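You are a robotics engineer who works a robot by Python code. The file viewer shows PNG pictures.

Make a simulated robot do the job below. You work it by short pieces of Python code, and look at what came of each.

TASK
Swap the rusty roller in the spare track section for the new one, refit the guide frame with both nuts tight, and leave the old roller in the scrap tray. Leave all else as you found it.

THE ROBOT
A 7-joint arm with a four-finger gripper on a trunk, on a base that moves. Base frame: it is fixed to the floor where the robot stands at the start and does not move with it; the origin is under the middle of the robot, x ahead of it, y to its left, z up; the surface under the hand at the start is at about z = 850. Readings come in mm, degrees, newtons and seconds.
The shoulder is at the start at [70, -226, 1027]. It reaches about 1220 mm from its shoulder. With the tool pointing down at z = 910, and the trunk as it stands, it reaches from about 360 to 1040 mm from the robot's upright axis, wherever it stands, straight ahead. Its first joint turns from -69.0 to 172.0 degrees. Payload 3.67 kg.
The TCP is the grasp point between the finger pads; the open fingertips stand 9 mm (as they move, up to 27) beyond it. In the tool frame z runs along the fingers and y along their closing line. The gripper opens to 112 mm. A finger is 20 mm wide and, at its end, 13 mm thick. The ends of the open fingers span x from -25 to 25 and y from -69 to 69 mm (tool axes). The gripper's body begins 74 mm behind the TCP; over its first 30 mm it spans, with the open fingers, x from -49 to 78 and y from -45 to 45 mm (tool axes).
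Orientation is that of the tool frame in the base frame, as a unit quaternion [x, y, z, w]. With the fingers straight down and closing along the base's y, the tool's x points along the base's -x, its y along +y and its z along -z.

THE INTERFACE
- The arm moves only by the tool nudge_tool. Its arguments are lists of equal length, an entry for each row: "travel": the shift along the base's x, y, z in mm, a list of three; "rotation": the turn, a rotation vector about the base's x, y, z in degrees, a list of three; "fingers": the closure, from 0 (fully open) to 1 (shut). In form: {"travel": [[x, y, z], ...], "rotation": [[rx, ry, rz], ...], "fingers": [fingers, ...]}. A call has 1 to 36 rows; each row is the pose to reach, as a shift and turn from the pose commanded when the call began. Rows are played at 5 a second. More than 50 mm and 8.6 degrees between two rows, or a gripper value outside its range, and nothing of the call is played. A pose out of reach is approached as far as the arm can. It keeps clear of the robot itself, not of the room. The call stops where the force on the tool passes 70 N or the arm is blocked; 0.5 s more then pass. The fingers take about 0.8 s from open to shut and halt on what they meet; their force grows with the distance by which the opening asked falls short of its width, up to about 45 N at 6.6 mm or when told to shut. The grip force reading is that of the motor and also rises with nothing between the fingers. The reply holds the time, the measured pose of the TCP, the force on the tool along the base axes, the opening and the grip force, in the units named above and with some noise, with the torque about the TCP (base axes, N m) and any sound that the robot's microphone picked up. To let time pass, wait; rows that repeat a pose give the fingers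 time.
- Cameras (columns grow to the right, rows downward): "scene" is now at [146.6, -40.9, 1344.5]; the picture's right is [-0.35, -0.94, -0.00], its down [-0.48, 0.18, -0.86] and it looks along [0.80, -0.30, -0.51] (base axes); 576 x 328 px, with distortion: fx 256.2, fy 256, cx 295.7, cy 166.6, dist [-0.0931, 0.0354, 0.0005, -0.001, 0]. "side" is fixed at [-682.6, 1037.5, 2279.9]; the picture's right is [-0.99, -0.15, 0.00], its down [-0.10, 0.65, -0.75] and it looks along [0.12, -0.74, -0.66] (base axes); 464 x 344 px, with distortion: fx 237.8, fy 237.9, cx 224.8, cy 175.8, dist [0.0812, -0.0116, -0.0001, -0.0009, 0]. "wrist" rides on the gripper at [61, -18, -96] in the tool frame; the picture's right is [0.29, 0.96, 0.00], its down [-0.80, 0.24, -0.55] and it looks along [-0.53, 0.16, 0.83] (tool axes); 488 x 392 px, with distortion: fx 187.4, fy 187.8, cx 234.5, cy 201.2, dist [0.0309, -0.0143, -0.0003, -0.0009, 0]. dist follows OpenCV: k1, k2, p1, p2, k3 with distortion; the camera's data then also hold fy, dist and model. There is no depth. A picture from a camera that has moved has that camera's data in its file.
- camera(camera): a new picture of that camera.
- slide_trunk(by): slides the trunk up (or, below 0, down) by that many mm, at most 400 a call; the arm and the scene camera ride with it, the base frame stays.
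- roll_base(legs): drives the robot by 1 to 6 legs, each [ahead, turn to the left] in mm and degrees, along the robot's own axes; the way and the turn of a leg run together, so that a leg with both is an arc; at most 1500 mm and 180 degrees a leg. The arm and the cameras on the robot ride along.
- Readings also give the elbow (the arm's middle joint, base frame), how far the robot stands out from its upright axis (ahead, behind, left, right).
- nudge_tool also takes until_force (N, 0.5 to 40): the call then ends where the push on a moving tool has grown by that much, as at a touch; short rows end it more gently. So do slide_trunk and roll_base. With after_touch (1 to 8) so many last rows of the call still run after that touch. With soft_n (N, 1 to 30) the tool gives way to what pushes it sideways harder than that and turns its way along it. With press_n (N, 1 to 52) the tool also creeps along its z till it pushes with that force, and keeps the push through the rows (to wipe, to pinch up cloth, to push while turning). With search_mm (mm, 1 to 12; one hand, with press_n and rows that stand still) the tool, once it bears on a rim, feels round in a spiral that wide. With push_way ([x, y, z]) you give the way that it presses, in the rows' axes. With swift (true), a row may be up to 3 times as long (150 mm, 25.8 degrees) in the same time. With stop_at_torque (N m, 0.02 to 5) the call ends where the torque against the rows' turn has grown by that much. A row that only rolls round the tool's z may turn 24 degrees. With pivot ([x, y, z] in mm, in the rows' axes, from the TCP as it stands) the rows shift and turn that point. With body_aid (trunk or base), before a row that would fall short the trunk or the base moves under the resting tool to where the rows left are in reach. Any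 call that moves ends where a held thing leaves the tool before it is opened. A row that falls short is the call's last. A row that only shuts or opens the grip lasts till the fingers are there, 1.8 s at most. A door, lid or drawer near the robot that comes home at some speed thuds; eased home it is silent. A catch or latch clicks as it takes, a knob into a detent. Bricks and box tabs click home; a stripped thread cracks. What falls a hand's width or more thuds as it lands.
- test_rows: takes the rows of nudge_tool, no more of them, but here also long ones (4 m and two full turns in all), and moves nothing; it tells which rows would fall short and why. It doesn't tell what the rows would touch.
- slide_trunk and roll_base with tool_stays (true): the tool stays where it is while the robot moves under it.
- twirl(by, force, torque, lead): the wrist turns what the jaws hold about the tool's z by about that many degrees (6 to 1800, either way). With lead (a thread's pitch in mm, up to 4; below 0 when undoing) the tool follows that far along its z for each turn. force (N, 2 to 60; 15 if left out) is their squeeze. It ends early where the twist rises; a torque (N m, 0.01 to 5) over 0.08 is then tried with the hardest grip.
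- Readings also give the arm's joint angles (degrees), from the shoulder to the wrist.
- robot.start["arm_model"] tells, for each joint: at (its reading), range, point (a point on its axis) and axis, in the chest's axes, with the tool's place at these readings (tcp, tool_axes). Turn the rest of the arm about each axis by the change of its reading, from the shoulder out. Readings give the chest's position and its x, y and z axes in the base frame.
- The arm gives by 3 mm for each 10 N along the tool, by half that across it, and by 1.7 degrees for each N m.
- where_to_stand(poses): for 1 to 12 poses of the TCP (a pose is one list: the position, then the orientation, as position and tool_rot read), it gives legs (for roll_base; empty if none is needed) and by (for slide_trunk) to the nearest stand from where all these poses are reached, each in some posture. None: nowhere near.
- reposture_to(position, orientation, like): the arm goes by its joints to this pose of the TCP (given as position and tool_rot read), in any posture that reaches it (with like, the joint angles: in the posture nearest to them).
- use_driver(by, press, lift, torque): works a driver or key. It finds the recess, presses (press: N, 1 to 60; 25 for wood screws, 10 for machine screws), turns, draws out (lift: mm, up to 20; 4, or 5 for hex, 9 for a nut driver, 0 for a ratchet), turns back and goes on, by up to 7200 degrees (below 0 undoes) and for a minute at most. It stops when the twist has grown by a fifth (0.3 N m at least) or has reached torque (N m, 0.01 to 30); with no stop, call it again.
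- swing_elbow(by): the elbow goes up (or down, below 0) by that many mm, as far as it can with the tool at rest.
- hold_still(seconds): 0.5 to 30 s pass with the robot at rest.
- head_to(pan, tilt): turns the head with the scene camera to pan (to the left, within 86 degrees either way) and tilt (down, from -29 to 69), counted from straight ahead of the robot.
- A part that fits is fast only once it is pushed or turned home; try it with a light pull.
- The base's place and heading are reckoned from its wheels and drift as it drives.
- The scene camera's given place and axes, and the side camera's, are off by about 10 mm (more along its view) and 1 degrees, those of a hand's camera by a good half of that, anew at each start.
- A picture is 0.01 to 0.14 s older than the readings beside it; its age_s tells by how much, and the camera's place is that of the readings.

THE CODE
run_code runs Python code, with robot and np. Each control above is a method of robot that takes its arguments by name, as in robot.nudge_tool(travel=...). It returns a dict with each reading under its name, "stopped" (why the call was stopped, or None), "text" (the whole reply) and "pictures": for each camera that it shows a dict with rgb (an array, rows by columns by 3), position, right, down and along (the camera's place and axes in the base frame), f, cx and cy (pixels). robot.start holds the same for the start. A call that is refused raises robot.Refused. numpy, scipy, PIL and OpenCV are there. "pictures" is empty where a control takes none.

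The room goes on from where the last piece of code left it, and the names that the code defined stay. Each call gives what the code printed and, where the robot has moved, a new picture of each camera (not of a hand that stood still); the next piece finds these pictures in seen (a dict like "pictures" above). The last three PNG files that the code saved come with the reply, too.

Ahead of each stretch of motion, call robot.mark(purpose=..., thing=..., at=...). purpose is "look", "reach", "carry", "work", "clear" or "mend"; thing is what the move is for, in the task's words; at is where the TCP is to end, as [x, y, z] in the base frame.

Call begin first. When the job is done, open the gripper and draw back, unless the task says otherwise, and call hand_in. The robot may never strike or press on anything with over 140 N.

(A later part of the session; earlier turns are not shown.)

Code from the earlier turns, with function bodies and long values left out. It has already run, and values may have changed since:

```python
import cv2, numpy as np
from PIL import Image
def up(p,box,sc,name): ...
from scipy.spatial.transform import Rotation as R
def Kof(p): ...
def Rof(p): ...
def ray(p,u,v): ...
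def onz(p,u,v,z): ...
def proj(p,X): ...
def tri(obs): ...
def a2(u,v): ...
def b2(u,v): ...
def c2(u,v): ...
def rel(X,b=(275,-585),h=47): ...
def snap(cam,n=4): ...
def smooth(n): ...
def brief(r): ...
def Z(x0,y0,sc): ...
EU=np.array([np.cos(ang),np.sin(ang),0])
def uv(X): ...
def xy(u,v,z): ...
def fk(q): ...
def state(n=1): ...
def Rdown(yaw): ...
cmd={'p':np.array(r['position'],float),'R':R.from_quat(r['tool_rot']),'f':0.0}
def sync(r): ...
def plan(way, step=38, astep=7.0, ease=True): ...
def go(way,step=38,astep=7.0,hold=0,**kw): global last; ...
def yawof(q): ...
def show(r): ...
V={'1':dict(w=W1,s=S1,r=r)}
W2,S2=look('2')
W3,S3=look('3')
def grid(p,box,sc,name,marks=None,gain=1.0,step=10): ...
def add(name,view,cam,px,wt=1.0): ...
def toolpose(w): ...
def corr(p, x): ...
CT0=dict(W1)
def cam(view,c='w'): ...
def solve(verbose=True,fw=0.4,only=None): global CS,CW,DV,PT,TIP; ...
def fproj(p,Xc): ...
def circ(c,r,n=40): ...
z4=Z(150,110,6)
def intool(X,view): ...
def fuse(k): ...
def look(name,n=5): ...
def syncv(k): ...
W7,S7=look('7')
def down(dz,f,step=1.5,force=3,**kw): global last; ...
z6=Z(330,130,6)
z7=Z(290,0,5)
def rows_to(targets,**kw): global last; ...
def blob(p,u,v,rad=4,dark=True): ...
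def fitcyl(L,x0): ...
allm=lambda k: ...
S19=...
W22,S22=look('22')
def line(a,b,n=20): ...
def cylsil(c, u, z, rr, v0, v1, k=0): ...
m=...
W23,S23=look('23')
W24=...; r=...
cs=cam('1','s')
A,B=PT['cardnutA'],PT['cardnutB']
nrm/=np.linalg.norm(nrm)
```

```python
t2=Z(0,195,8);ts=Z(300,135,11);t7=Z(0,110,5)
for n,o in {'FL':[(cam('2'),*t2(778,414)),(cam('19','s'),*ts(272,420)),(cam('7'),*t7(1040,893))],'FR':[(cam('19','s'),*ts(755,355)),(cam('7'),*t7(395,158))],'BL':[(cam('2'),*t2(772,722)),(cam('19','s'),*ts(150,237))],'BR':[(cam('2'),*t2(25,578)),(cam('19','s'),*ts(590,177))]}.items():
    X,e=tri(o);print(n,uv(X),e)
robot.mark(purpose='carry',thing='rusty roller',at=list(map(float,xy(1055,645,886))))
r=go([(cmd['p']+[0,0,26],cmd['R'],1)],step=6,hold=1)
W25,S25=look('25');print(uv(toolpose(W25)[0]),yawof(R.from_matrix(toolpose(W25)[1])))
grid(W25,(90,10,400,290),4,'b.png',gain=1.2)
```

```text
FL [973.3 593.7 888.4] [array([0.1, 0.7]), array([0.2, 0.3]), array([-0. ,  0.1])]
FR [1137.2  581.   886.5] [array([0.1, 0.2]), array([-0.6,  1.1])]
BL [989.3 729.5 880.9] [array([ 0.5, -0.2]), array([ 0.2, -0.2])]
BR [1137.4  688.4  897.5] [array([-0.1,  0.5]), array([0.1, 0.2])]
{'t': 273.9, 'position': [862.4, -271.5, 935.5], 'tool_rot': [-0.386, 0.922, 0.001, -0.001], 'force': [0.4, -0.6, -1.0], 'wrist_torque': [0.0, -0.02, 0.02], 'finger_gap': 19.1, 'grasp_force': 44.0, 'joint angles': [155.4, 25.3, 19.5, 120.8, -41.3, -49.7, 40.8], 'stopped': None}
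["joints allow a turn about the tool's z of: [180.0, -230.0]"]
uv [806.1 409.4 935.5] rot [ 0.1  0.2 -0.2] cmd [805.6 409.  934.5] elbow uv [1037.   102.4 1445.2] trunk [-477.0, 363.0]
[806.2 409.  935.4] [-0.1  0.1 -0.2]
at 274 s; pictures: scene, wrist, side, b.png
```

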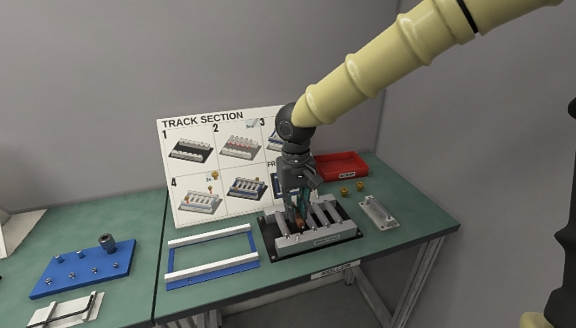

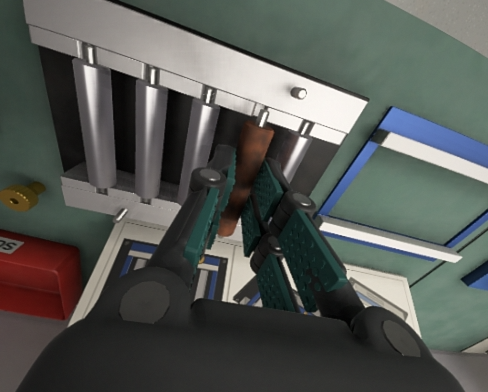

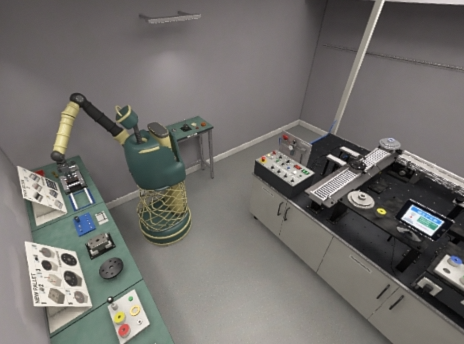

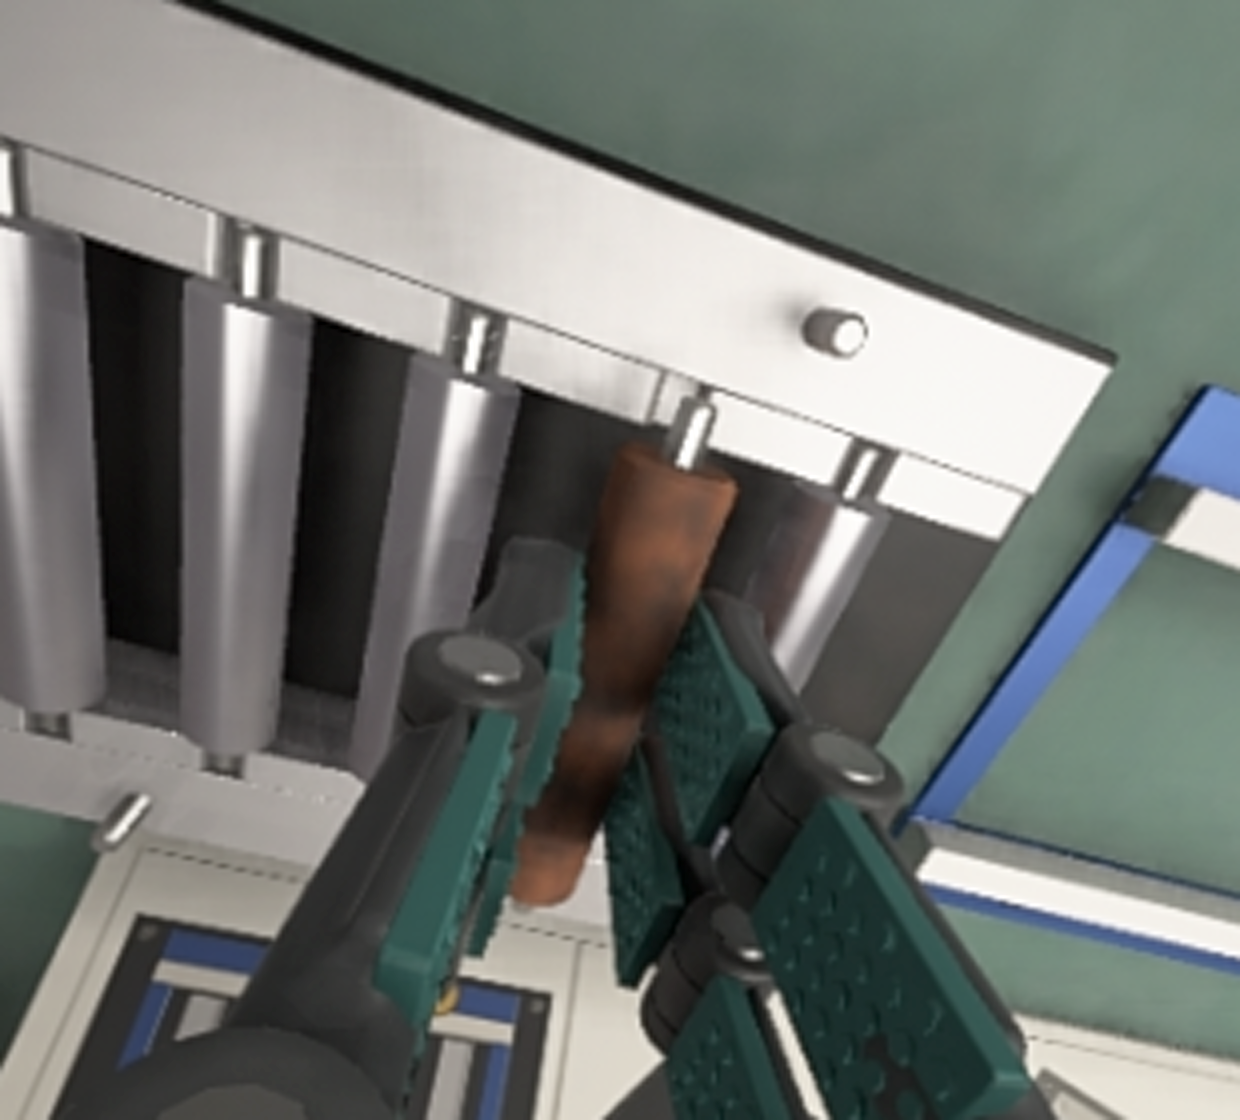

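```python
r=go([(xy(825,410,960),Rdown(-5),1),(xy(1010,460,968),Rdown(-45),1),(xy(1055,560,965),Rdown(-62),1),(xy(1060,640,950),Rdown(-70),1),(xy(1060,646,897),Rdown(-70),1)],step=28,astep=6.8)
W26,S26=look('26')
grid(W26,(0,0,488,392),2.5,'b.png',gain=1.2)
```

```text
{'t': 278.1, 'position': [1211.7, -279.7, 896.2], 'tool_rot': [0.212, 0.977, 0.002, 0.0], 'force': [0.1, 0.2, 0.2], 'wrist_torque': [-0.01, -0.05, 0.01], 'finger_gap': 18.7, 'grasp_force': 44.2, 'joint angles': [136.8, 25.2, 2.9, 79.5, -24.1, -57.3, 69.6], 'stopped': None}
["joints allow a turn about the tool's z of: [150.0, -260.0]"]
uv [1061.4  647.9  896.2] rot [  0.2   0.1 -70.1] cmd [1060.  646.  897.] elbow uv [1041.7  224.1 1345.7] trunk [-477.0, 363.0]
at 278 s; pictures: scene, wrist, side, b.png
```

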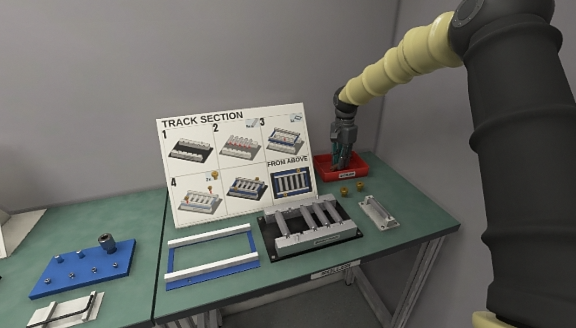

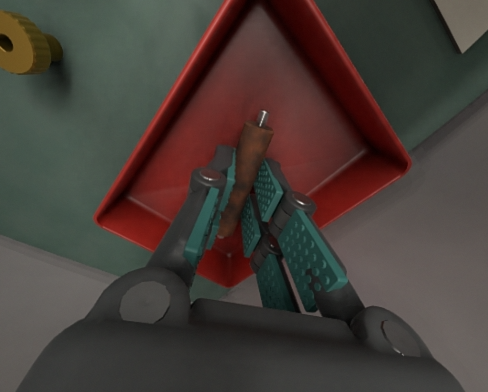

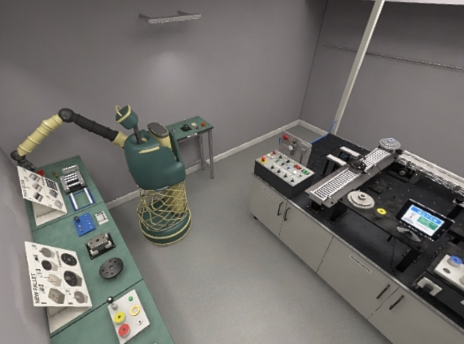

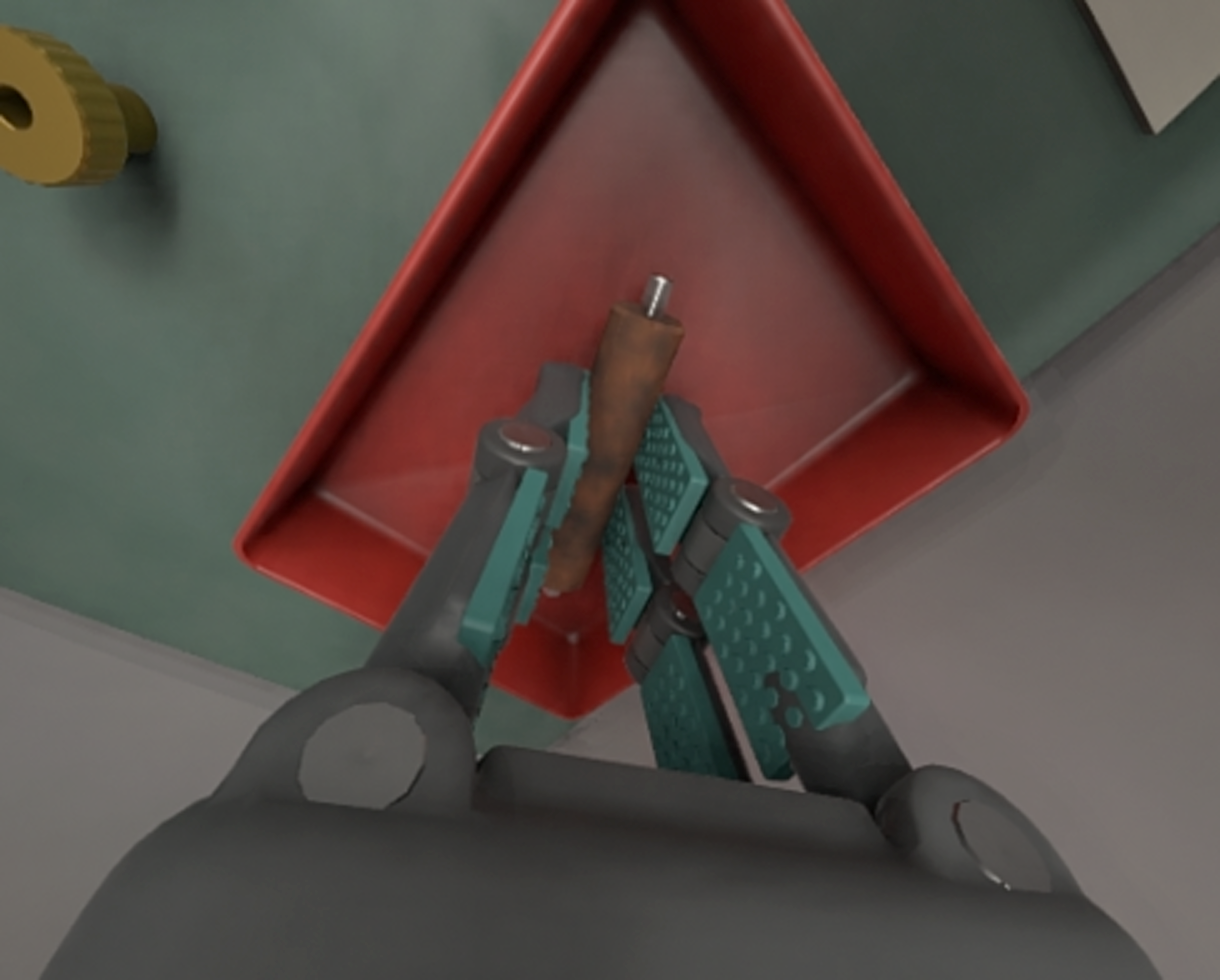

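```python
r=down(18,1.0,step=2,force=3)
if r['stopped']:
    robot.mark(purpose='clear',thing='rusty roller',at=list(map(float,cmd['p'])))
    r=robot.nudge_tool(travel=[[0,0,0]]*3,rotation=[[0,0,0]]*3,fingers=[0.86,0.8,0.72]);cmd['f']=0.72;last=r;show(r)
    W27,S27=look('27')
z15=Z(160,0,6)
b1=onz(cam('7'),*z7(145,595),858.6);b2=onz(cam('15'),*z15(229,58),858.6);b3=onz(cam('15'),*z15(610,437),858.6)
print('screws',uv(b1),uv(b2),uv(b3),uv(PT['crscrewB']),uv(PT['crscrewF']))
print('axle end',[uv(x) if i==0 else x for i,x in enumerate(tri([(cam('7'),*z7(248,762)),(cam('15'),*z15(445,222)),(cam('6'),*z6(368,861))]))])
m=cylsil(cam('7'),1047.5,885.5,9.5,346,432.6,0.014)
grid(W7,(290,0,488,200),5,'a.png',m)
m=cylsil(cam('2'),1047.5,885.5,9.5,346,432.6,0.014)
grid(W2,(0,30,90,175),7,'b.png',m)
m=cylsil(cam('3'),1047.5,885.5,9.5,346,432.6,0.014)
grid(W3,(175,255,265,310),12,'c.png',m)
```

```text
{'t': 280.1, 'position': [1208.8, -279.8, 886.4], 'tool_rot': [0.212, 0.977, 0.002, 0.0], 'force': [1.1, 0.6, -1.4], 'wrist_torque': [0.03, -0.01, 0.01], 'finger_gap': 18.7, 'grasp_force': 44.4, 'joint angles': [136.4, 25.2, 2.7, 80.0, -24.0, -56.3, 69.7], 'stopped': "stopped in row 7: the force on the tool changed by as much as was asked; the commanded pose now lies on the row's line, as far along as the tool got"}
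["joints allow a turn about the tool's z of: [150.0, -260.0]", "stopped in row 7: the force on the tool changed by as much as was asked; the commanded pose now lies on the row's line, as far along as the tool got"]
uv [1059.4  645.8  886.4] rot [  0.2   0.1 -70.1] cmd [1060.   646.   886.4] elbow uv [1042.7  224.7 1346.6] trunk [-477.0, 363.0]
{'t': 281.1, 'position': [1209.5, -280.1, 886.5], 'tool_rot': [0.211, 0.978, 0.003, 0.0], 'force': [0.7, 0.0, 0.3], 'wrist_torque': [-0.01, 0.05, 0.02], 'finger_gap': 30.5, 'grasp_force': 0.1, 'joint angles': [136.2, 25.3, 2.7, 79.7, -23.9, -56.5, 69.5], 'stopped': None}
['mean force: [-0.01, 0.0, -0.32]', "joints allow a turn about the tool's z of: [150.0, -260.0]"]
uv [1060.1  646.1  886.5] rot [  0.3   0.1 -69.9] cmd [1060.   646.   886.4] elbow uv [1041.1  223.  1344.1] trunk [-477.0, 363.0]
screws [1072.5  441.5  858.6] [1072.5  442.1  858.6] [1030.4  442.1  858.6] [1030.3  442.2  858.6] [1028.8  336.7  858.7]
axle end [array([1051.5,  441.4,  878.5]), [array([-1.5,  1.8]), array([-1.1, -1. ]), array([-0.9,  0.3])]]
at 281 s; pictures: scene, wrist, side, a.png, b.png, c.png
```

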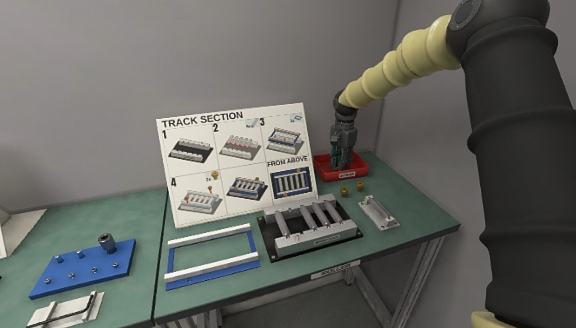

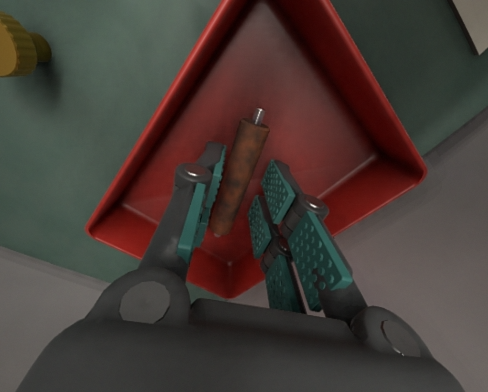

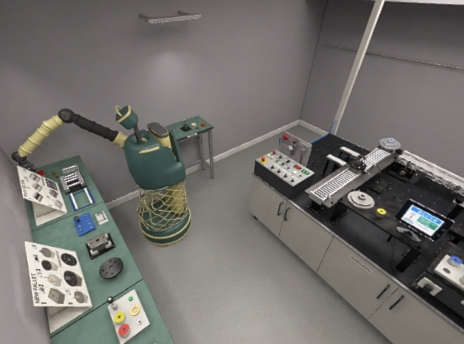

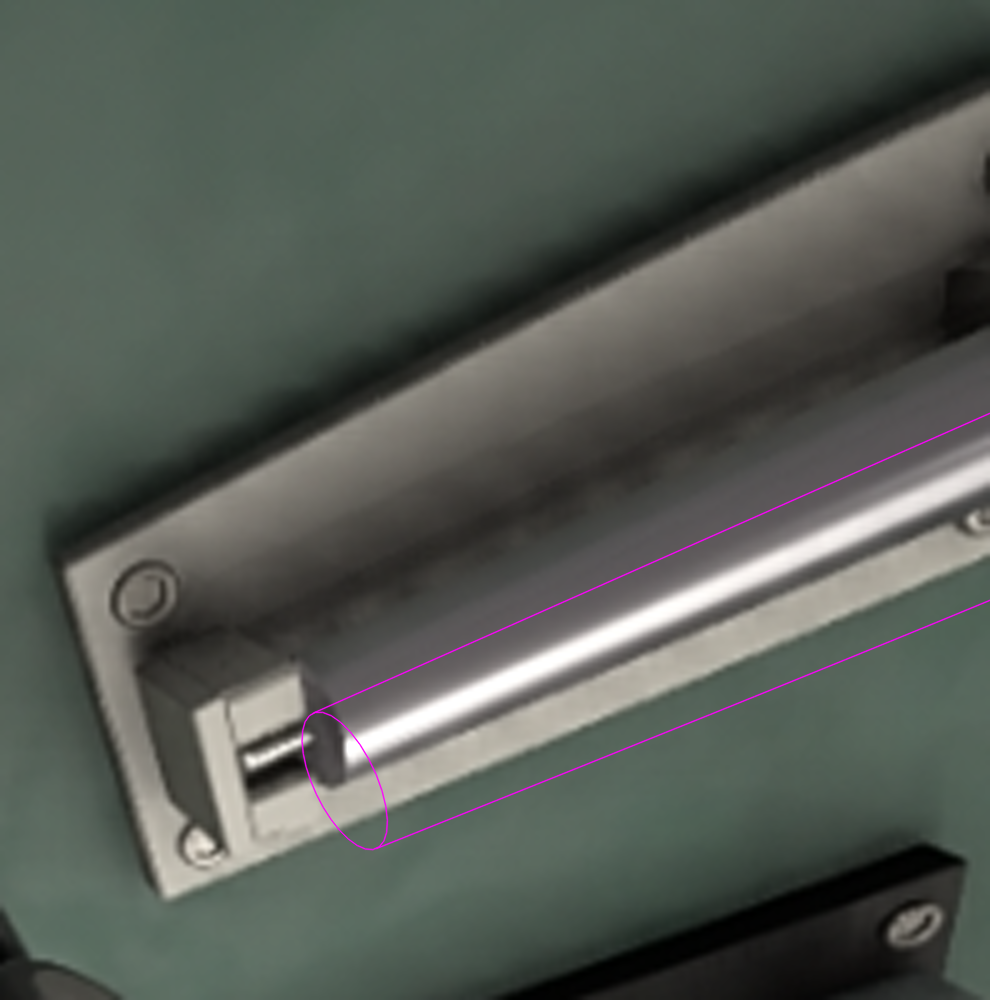

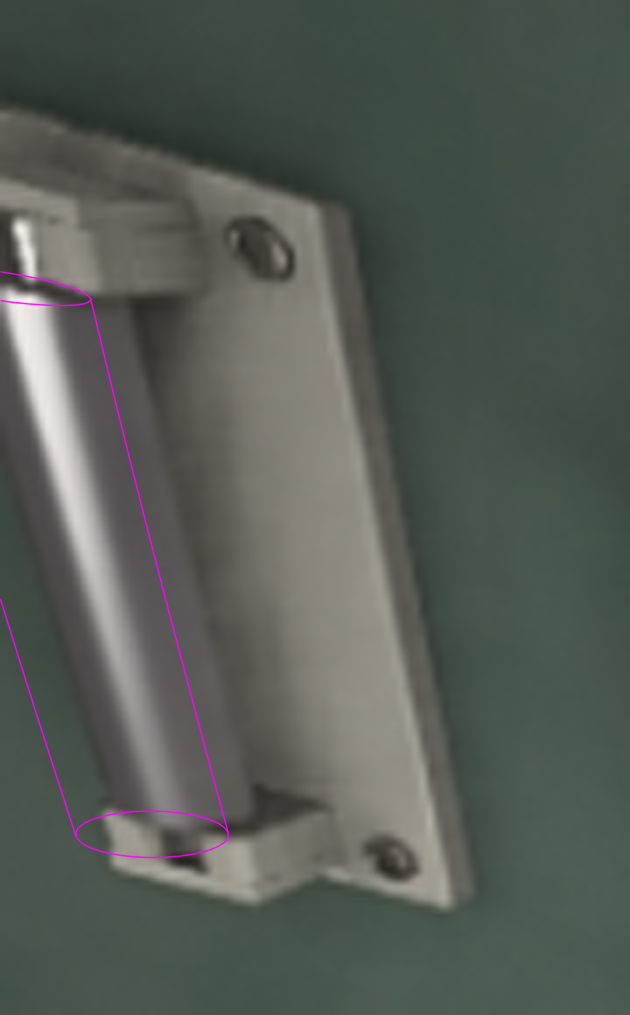

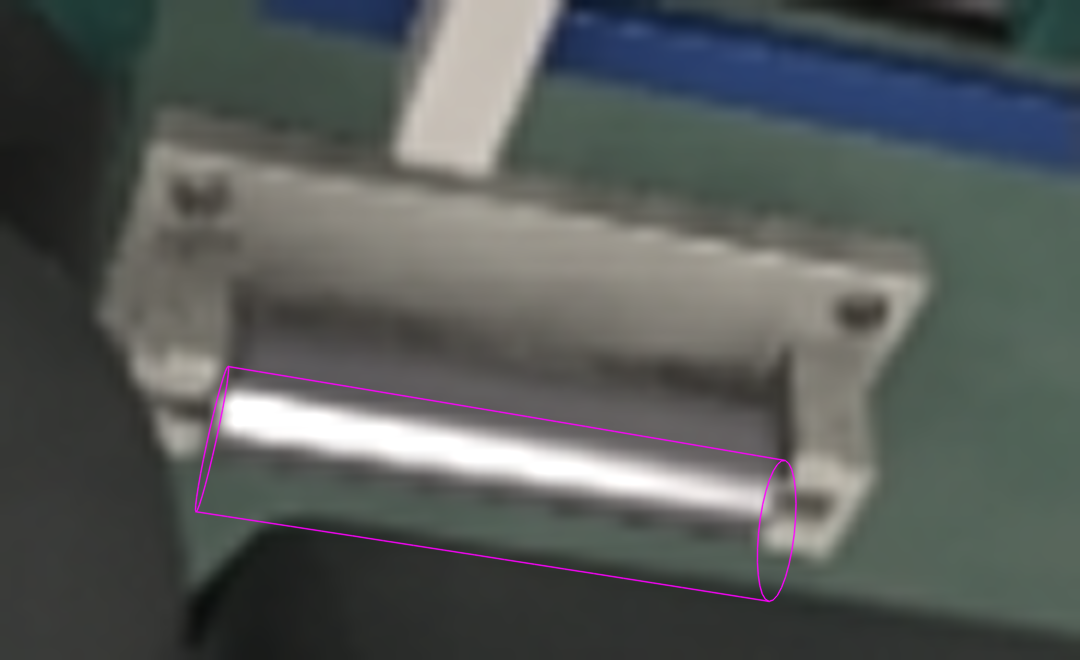

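```python
q2=Z(0,30,7);q3=Z(175,255,12)
L=[('7',z7(*p)) for p in [(300,655),(650,490),(980,335),(345,783),(660,650),(950,530)]]+[('2',q2(*p)) for p in [(130,300),(190,550),(255,815),(60,660),(110,805)]]+[('3',q3(*p)) for p in [(235,305),(500,340),(780,390),(215,445),(500,495),(760,530)]]
xr=fitcyl(L,[1051,877,9.5,0.014])
def tochest(r):
    A=np.array(r['chest axes']);return A,np.array(r['chest position'])
def simik(r0,way,W=np.ones(7)):
    A,c=tochest(r0);A=A if abs((A.T@fk(r0['joint angles'])[0]+c-r0['position'])).max()<20 else A.T
    q=np.array(r0['joint angles'],float);p0,R0,_=fk(q);P=[A.T@p0+c]+[w[0] for w in way];Q=[R.from_matrix(A.T@R0)]+[w[1] for w in way];out=[]
    for i in range(len(way)):
        for k in np.linspace(0,1,16)[1:]:
            pt=A@(P[i]+(P[i+1]-P[i])*k-c);Rt=A@(R.from_rotvec((Q[i+1]*Q[i].inv()).as_rotvec()*k)*Q[i]).as_matrix()
            for it in range(2):
                p,Rm,_=fk(q);J=np.zeros((6,7))
                for j in range(7):
                    dq=q.copy();dq[j]+=0.01;p2,R2,_=fk(dq);J[:3,j]=(p2-p)/0.01;J[3:,j]=R.from_matrix(R2@Rm.T).as_rotvec()/0.01
                e=np.r_[pt-p,R.from_matrix(Rt@Rm.T).as_rotvec()];q=q+W*(np.linalg.pinv(J*W)@e)
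        out.append((uv(A.T@fk(q)[2][3]+c),q.copy()))
    return out
print(simik(V['25']['r'],[(xy(825,410,960),Rdown(-5)),(xy(1010,460,968),Rdown(-45)),(xy(1055,560,965),Rdown(-62)),(xy(1060,646,897),Rdown(-70))])[-1],uv(V['26']['r']['elbow']))
print(simik(V['21']['r'],[(xy(620,360,955),Rdown(-72)),(xy(805.6,409,930),Rdown(0))])[-1],uv(V['22']['r']['elbow']))
for o in simik(last,[(xy(1060,646,945),Rdown(-65)),(xy(1051,400,950),Rdown(-5)),(xy(1051,389,900),Rdown(0)),(xy(806,409,950),Rdown(0))]): print(o)
```

```text
[1051.034, 873.883, 9.584, 0.011] [-0.7 -0.4 -0.  -0.2 -0.1  0.3 -0.8 -0.8 -1.2  1.1  0.5  0.2  1.6  1.4 -0.4  0.2 -0.7]
(array([1044.6,  222.9, 1347.4]), array([136.8,  25.4,   3.2,  79.5, -24.5, -57.6,  70. ])) [1041.7  224.1 1345.7]
(array([1036.3,  106.4, 1446.3]), array([155. ,  25. ,  19.3, 121.1, -41.8, -48.9,  41. ])) [1035.2  105.1 1446.7]
(array([1044.9,  207.2, 1363.9]), array([139.6,  25.4,   3.8,  78.3, -24.7, -61.8,  65. ]))
(array([1170.3,   -2.7, 1406.7]), array([167.8,  40.6,  -1.7, 116.1, -48.1, -57.8,  25.2]))
(array([1181.5,   12. , 1390.8]), array([165.2,  42.2,  -2.9, 118.9, -52.5, -53.3,  23.3]))
(array([1037. ,   94. , 1452.8]), array([156.7,  25. ,  19.5, 120.5, -40. , -50.9,  39.7]))
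at 281 s; pictures: none, as the robot has not moved
```

```python
robot.mark(purpose='reach',thing='new roller',at=list(map(float,xy(1050.8,389.4,897))))
r=go([(xy(1060,646,925),Rdown(-70),0.72),(xy(1058,615,950),Rdown(-62),0.72)],step=22)
r=robot.swing_elbow(by=40);last=r;show(r)
way=[(xy(1052,420,952),Rdown(-10),0.72),(xy(1050.8,389.4,938),Rdown(-0.8),0.72),(xy(1050.8,389.4,922),Rdown(-0.8),0.72)]
for o in simik(last,[w[:2] for w in way]): print(o)
r=go(way,step=26,astep=6.8,hold=1)
W28,S28=look('28');print(uv(toolpose(W28)[0]),yawof(R.from_matrix(toolpose(W28)[1])))
m=cylsil(cam('28'),1050.8,874,9.5,346.4,432.6,0.014)+allm('28')
grid(W28,(130,40,360,270),5,'a.png',m,gain=1.2)
grid(W28,(130,40,360,270),5,'b.png',gain=1.2)
```

```text
{'t': 282.4, 'position': [1185.6, -301.1, 950.0], 'tool_rot': [0.143, 0.99, -0.001, 0.001], 'force': [0.3, 0.7, -0.3], 'wrist_torque': [0.0, 0.01, -0.01], 'finger_gap': 30.5, 'grasp_force': 0.1, 'joint angles': [143.6, 26.2, 2.7, 84.0, -26.4, -60.1, 63.7], 'stopped': None}
["joints allow a turn about the tool's z of: [160.0, -260.0]"]
uv [1057.7  614.4  950. ] rot [ -0.1  -0.2 -62. ] cmd [1058.  615.  950.] elbow uv [1052.7  180.8 1381.8] trunk [-477.0, 363.0]
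{'t': 283.1, 'position': [1185.2, -300.0, 951.4], 'tool_rot': [0.143, 0.99, -0.001, 0.001], 'force': [-0.4, -0.8, 0.6], 'wrist_torque': [0.02, 0.01, -0.01], 'finger_gap': 30.5, 'grasp_force': 0.1, 'joint angles': [143.4, 20.6, -3.9, 84.0, -16.6, -57.9, 57.1], 'stopped': None}
['out of reach, approached as far as the arm can: row 1']
uv [1056.7  614.9  951.4] rot [ -0.1  -0.2 -62. ] cmd [1058.  615.  950.] elbow uv [1007.7  191.5 1398.5] trunk [-477.0, 363.0]
(array([1108.8,   25.4, 1443.2]), array([164.8,  32.1,  -5.8, 113.3, -37.6, -52.4,  21.4]))
(array([1126.8,    4.5, 1438.3]), array([167.4,  34.3,  -6.9, 117.7, -41.8, -51.3,  15.5]))
(array([1127.6,   13.8, 1434.5]), array([166.1,  34.5,  -7.2, 118.2, -42.6, -49.5,  16.1]))
{'t': 285.8, 'position': [1023.2, -458.2, 921.9], 'tool_rot': [-0.381, 0.924, 0.003, 0.0], 'force': [-0.2, 0.0, -0.2], 'wrist_torque': [0.02, 0.02, 0.0], 'finger_gap': 30.5, 'grasp_force': 0.1, 'joint angles': [166.3, 34.3, -7.5, 118.2, -42.1, -49.4, 15.6], 'stopped': None}
["joints allow a turn about the tool's z of: [230.0, -210.0]"]
uv [1051.6  388.5  921.9] rot [ 0.3  0.1 -0.8] cmd [1050.8  389.4  922. ] elbow uv [1128.2   12.1 1433.7] trunk [-477.0, 363.0]
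[1051.3  388.4  922.2] [ 0.3  0.1 -0.8]
at 286 s; pictures: scene, wrist, side, a.png, b.png
```

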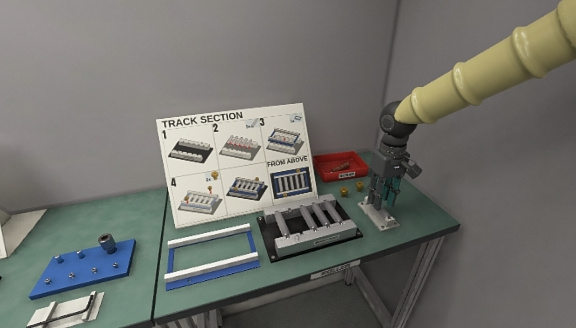

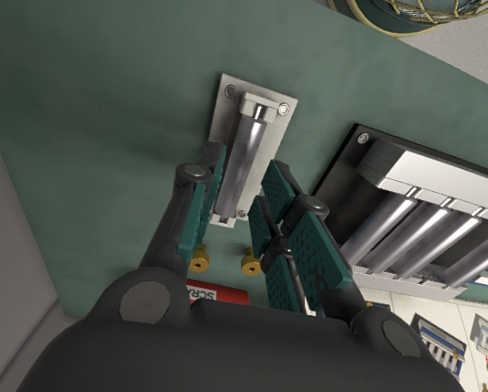

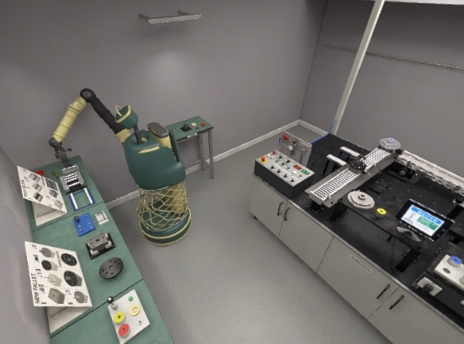

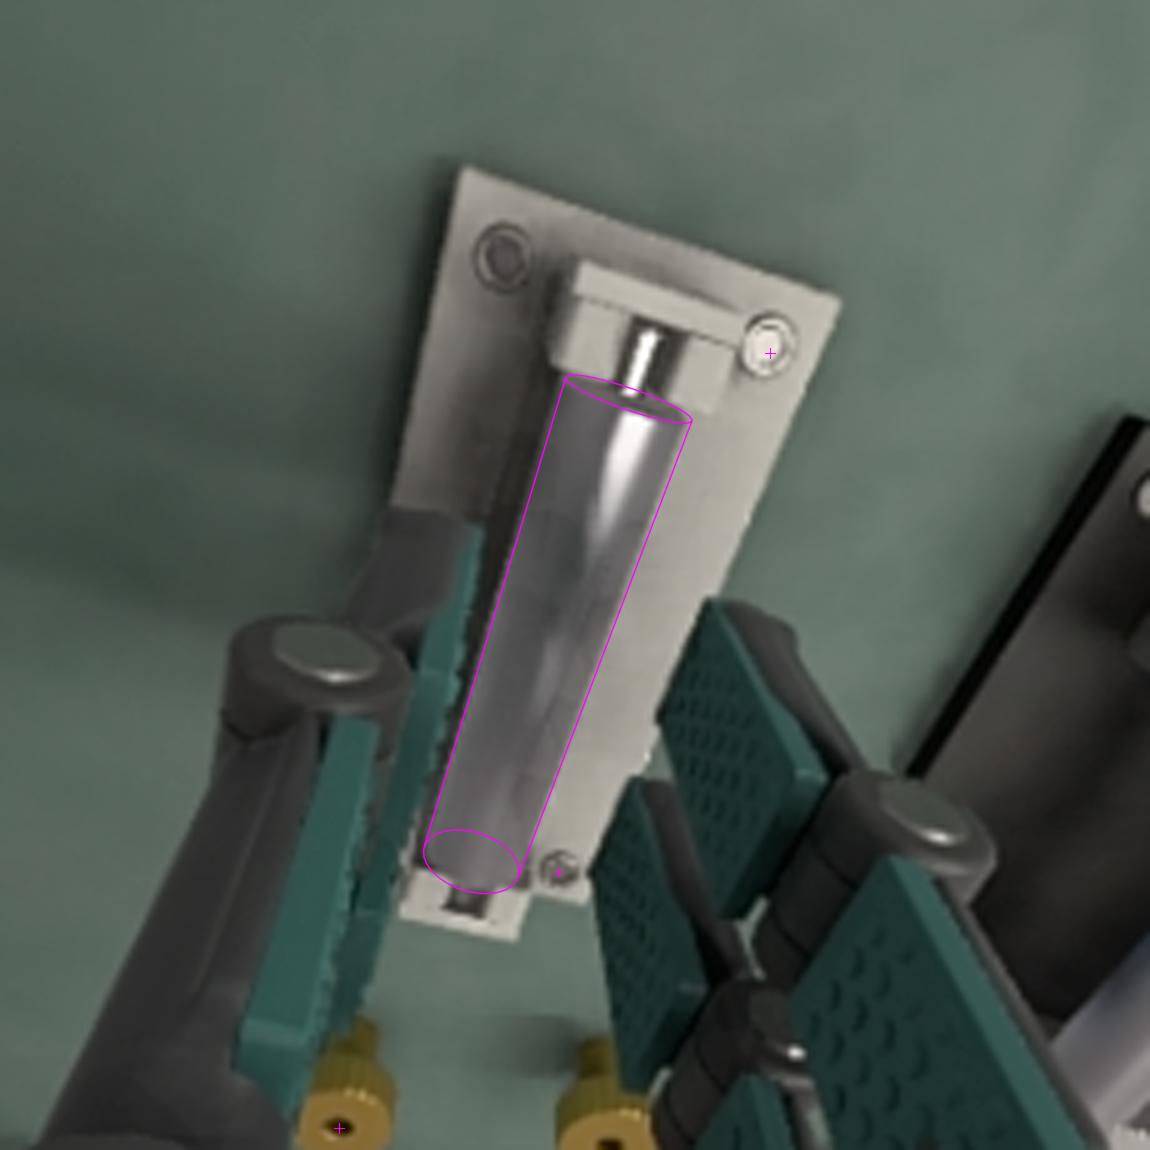

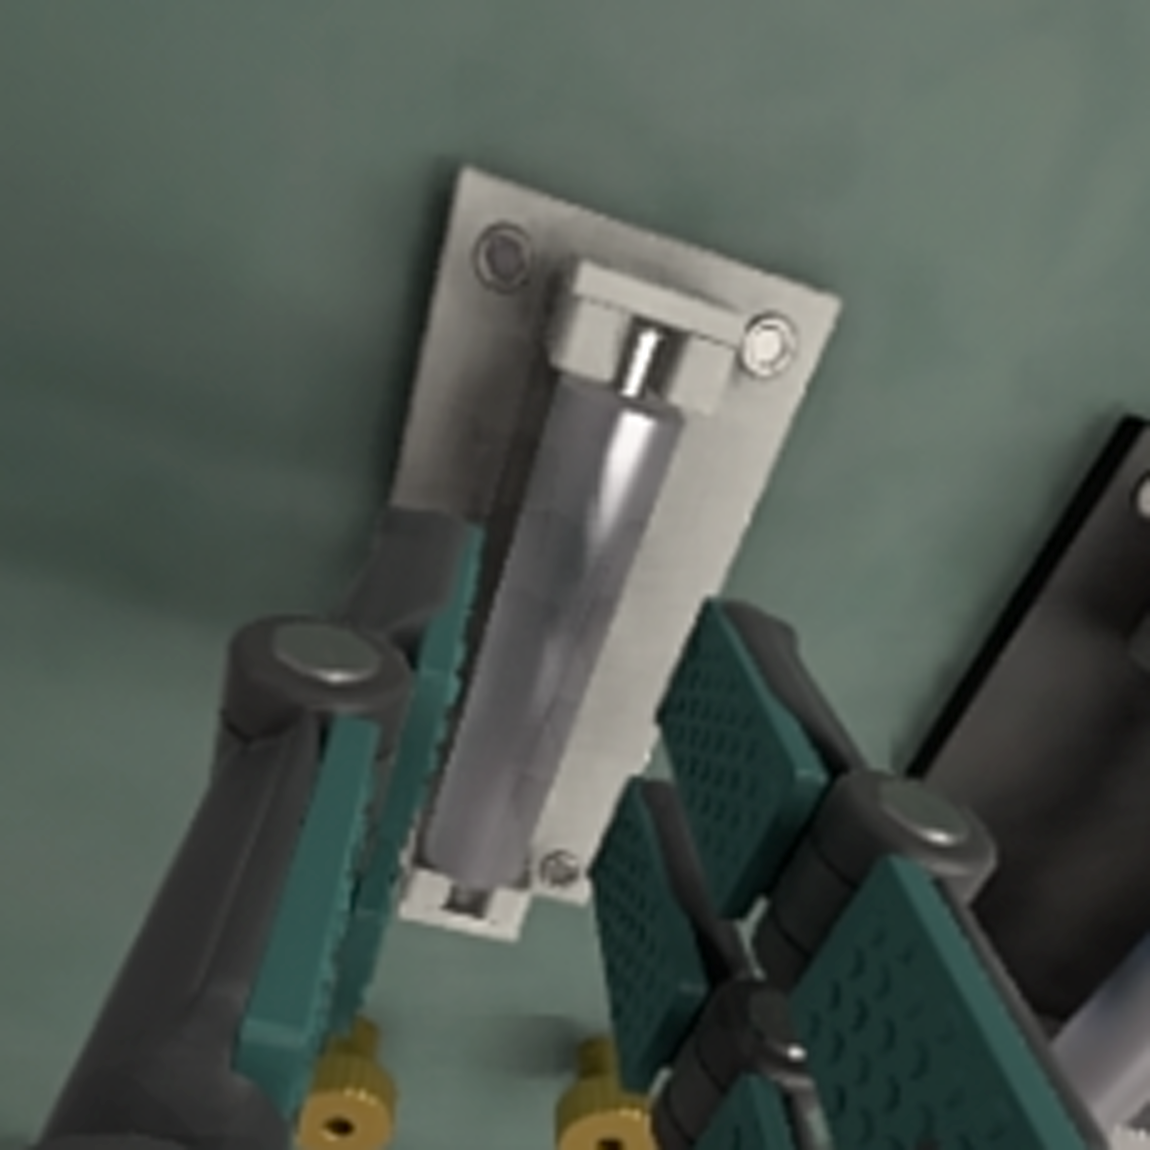

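```python
z28=Z(130,40,5);c=cam('28')
sc=[uv(onz(c,*z28(*p),858.6)) for p in [(503,257),(767,346),(559,868)]];print(sc)
print('yaw',np.degrees(np.arctan2(sc[0][1]-sc[1][1],sc[0][0]-sc[1][0])),-np.degrees(np.arctan2(sc[2][0]-sc[1][0],sc[2][1]-sc[1][1])),'centre',(sc[0]+sc[2])/2)
L2=L+[('28',z28(*p)) for p in [(556,385),(508,545),(432,830),(685,425),(610,620),(523,868)]]*3
fitcyl(L2,[1051,877,9.5,0.014])
# old roller in the hand: axle tip and body end, in tool axes
ct=corr(CT0,CW);z24=Z(90,10,4)
for n,p,zt in [('axle tip',(700,400),22.9),('body end L',(619,448),22.9),('body end R',(738,486),22.9)]:
    d=ray(ct,*z24(*p));o=ct['position'];print(n,o+d*(zt-o[2])/d[2])
for n,p in [('axle tip',(652,326)),('body end L',(557,379)),('body end R',(686,421))]:
    print(n,uv(onz(c,*z28(*p),874.5)))
```

```text
[array([1071.8,  335.9,  858.6]), array([1029.7,  336. ,  858.6]), array([1030.3,  441.2,  858.6])]
yaw -0.09271901040248924 -0.3432588145516022 centre [1051.1  388.5  858.6]
[1051.061, 873.812, 9.568, 0.001] [-0.6 -0.7 -0.6 -0.3  0.1  0.8 -0.3 -0.6 -1.4  1.1  0.7  0.5  1.7  1.3 -0.6  0.2 -0.5  0.1  0.5 -0.4  0.1 -0.5  0.   0.1  0.5 -0.4  0.1 -0.5  0.   0.1  0.5
 -0.4  0.1 -0.5  0. ]
axle tip [52.1 -0.5 22.9]
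body end L [42.7 -9.6 22.9]
body end R [42.8  9.5 22.9]
axle tip [1050.3  336.9  874.5]
body end L [1060.8  346.8  874.5]
body end R [1041.3  346.9  874.5]
at 286 s; pictures: none, as the robot has not moved
```

```python
r=go([(xy(1050.6,390.2,897),Rdown(-0.15),0.76)],step=8,hold=1)
W29,S29=look('29');print(uv(toolpose(W29)[0]),yawof(R.from_matrix(toolpose(W29)[1])))
r=robot.nudge_tool(travel=[[0,0,0]]*3,rotation=[[0,0,0]]*3,fingers=[0.88,1,1]);cmd['f']=1;last=r;show(r)
W30,S30=look('30');print(uv(toolpose(W30)[0]),yawof(R.from_matrix(toolpose(W30)[1])))
def side(A,B,box,sc,name,gain=1.2):
    x0,y0,x1,y1=box
    im=np.hstack([cv2.resize(np.ascontiguousarray(p['rgb'][y0:y1,x0:x1]),None,fx=sc,fy=sc,interpolation=cv2.INTER_CUBIC) for p in (A,B)])
    Image.fromarray((255*(im/255.)**(1/gain)).astype(np.uint8)).save(name)
side(W24,W30,(205,95,295,255),7,'a.png')
```

```text
{'t': 287.5, 'position': [1023.8, -457.2, 897.1], 'tool_rot': [-0.385, 0.923, 0.002, 0.0], 'force': [-1.0, 0.2, -0.3], 'wrist_torque': [-0.01, 0.01, 0.0], 'finger_gap': 27.1, 'grasp_force': 0.7, 'joint angles': [163.9, 34.3, -7.7, 118.7, -43.1, -46.6, 15.8], 'stopped': None}
["joints allow a turn about the tool's z of: [230.0, -210.0]"]
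uv [1051.4  389.7  897.1] rot [ 0.2  0.1 -0.3] cmd [1050.6  390.2  897. ] elbow uv [1126.9   30.6 1429.6] trunk [-477.0, 363.0]
[1051.4  389.2  897.1] [ 0.2  0.1 -0.3]
{'t': 288.7, 'position': [1024.3, -457.4, 897.6], 'tool_rot': [-0.386, 0.922, 0.003, -0.001], 'force': [0.5, -2.1, 0.5], 'wrist_torque': [0.0, -0.05, 0.02], 'finger_gap': 19.0, 'grasp_force': 44.3, 'joint angles': [163.9, 34.3, -7.7, 118.6, -43.0, -46.7, 15.6], 'stopped': None}
['mean force: [0.52, -1.13, 0.59]', "joints allow a turn about the tool's z of: [230.0, -210.0]"]
uv [1051.9  389.9  897.6] rot [ 0.3  0.2 -0.2] cmd [1050.6  390.2  897. ] elbow uv [1126.9   30.6 1429.6] trunk [-477.0, 363.0]
[1051.   390.1  898.1] [ 0.3  0.2 -0.2]
at 289 s; pictures: scene, wrist, side, a.png
```

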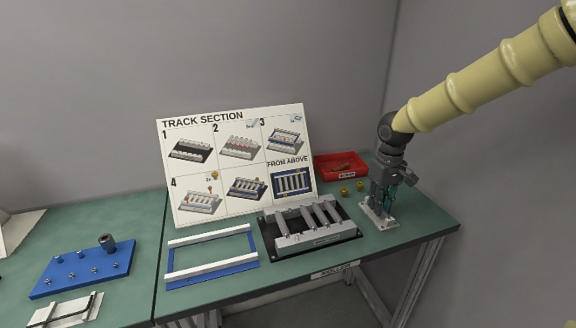

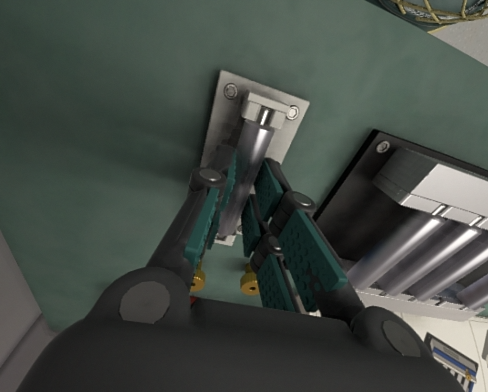

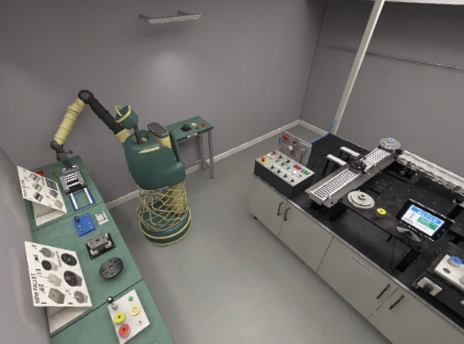

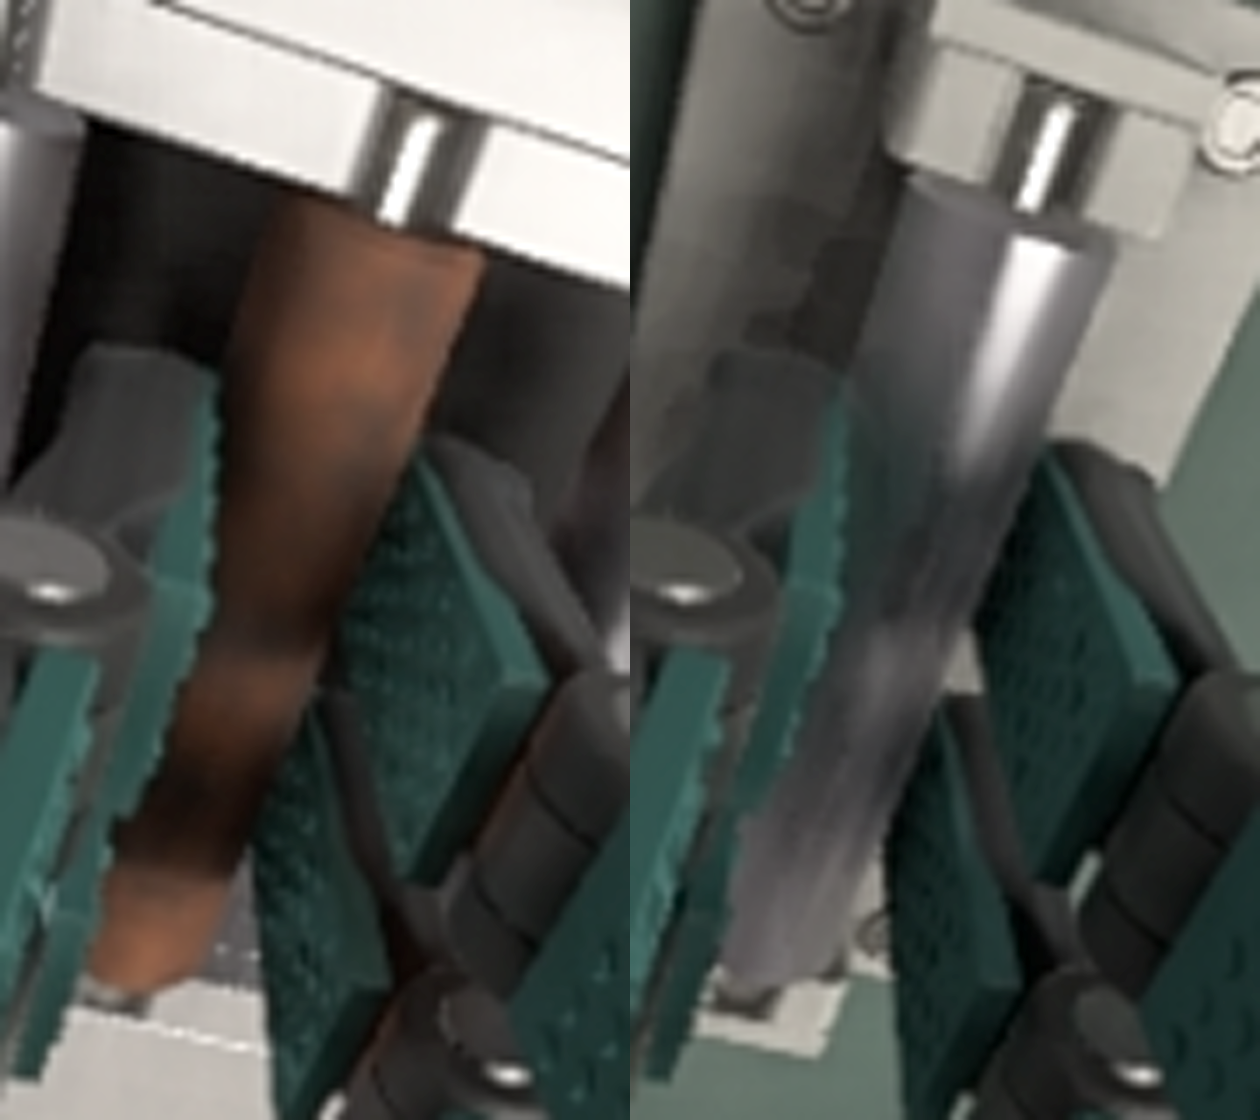

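```python
robot.mark(purpose='carry',thing='new roller',at=list(map(float,xy(805.7,411,908))))
p0=uv(cmd['p'])
r=go([(xy(p0[0],p0[1],918),cmd['R'],1),(xy(1035,392,950),cmd['R'],1),(xy(825,409,955),Rdown(-0.1),1),(xy(805.6,410.5,940),Rdown(-0.1),1),(xy(805.6,410.5,922),Rdown(-0.1),1)],step=18,hold=1)
W31,S31=look('31');print(uv(toolpose(W31)[0]),yawof(R.from_matrix(toolpose(W31)[1])))
side(W25,W31,(205,80,335,255),5,'a.png')
grid(W31,(90,10,400,290),4,'b.png',gain=1.2)
```

```text
{'t': 293.0, 'position': [862.4, -272.3, 921.2], 'tool_rot': [-0.386, 0.923, 0.003, -0.001], 'force': [-0.6, 0.1, -0.6], 'wrist_torque': [0.0, -0.02, 0.03], 'finger_gap': 19.0, 'grasp_force': 44.5, 'joint angles': [156.8, 17.3, 12.9, 121.2, -30.9, -42.8, 31.3], 'stopped': None}
["joints allow a turn about the tool's z of: [140.0, -230.0]"]
uv [806.7 408.8 921.2] rot [ 0.3  0.2 -0.2] cmd [805.6 410.5 922. ] elbow uv [ 974.9  101.  1473.7] trunk [-477.0, 363.0]
[806.2 409.  922. ] [ 0.2  0.2 -0.2]
at 293 s; pictures: scene, wrist, side, a.png, b.png
```

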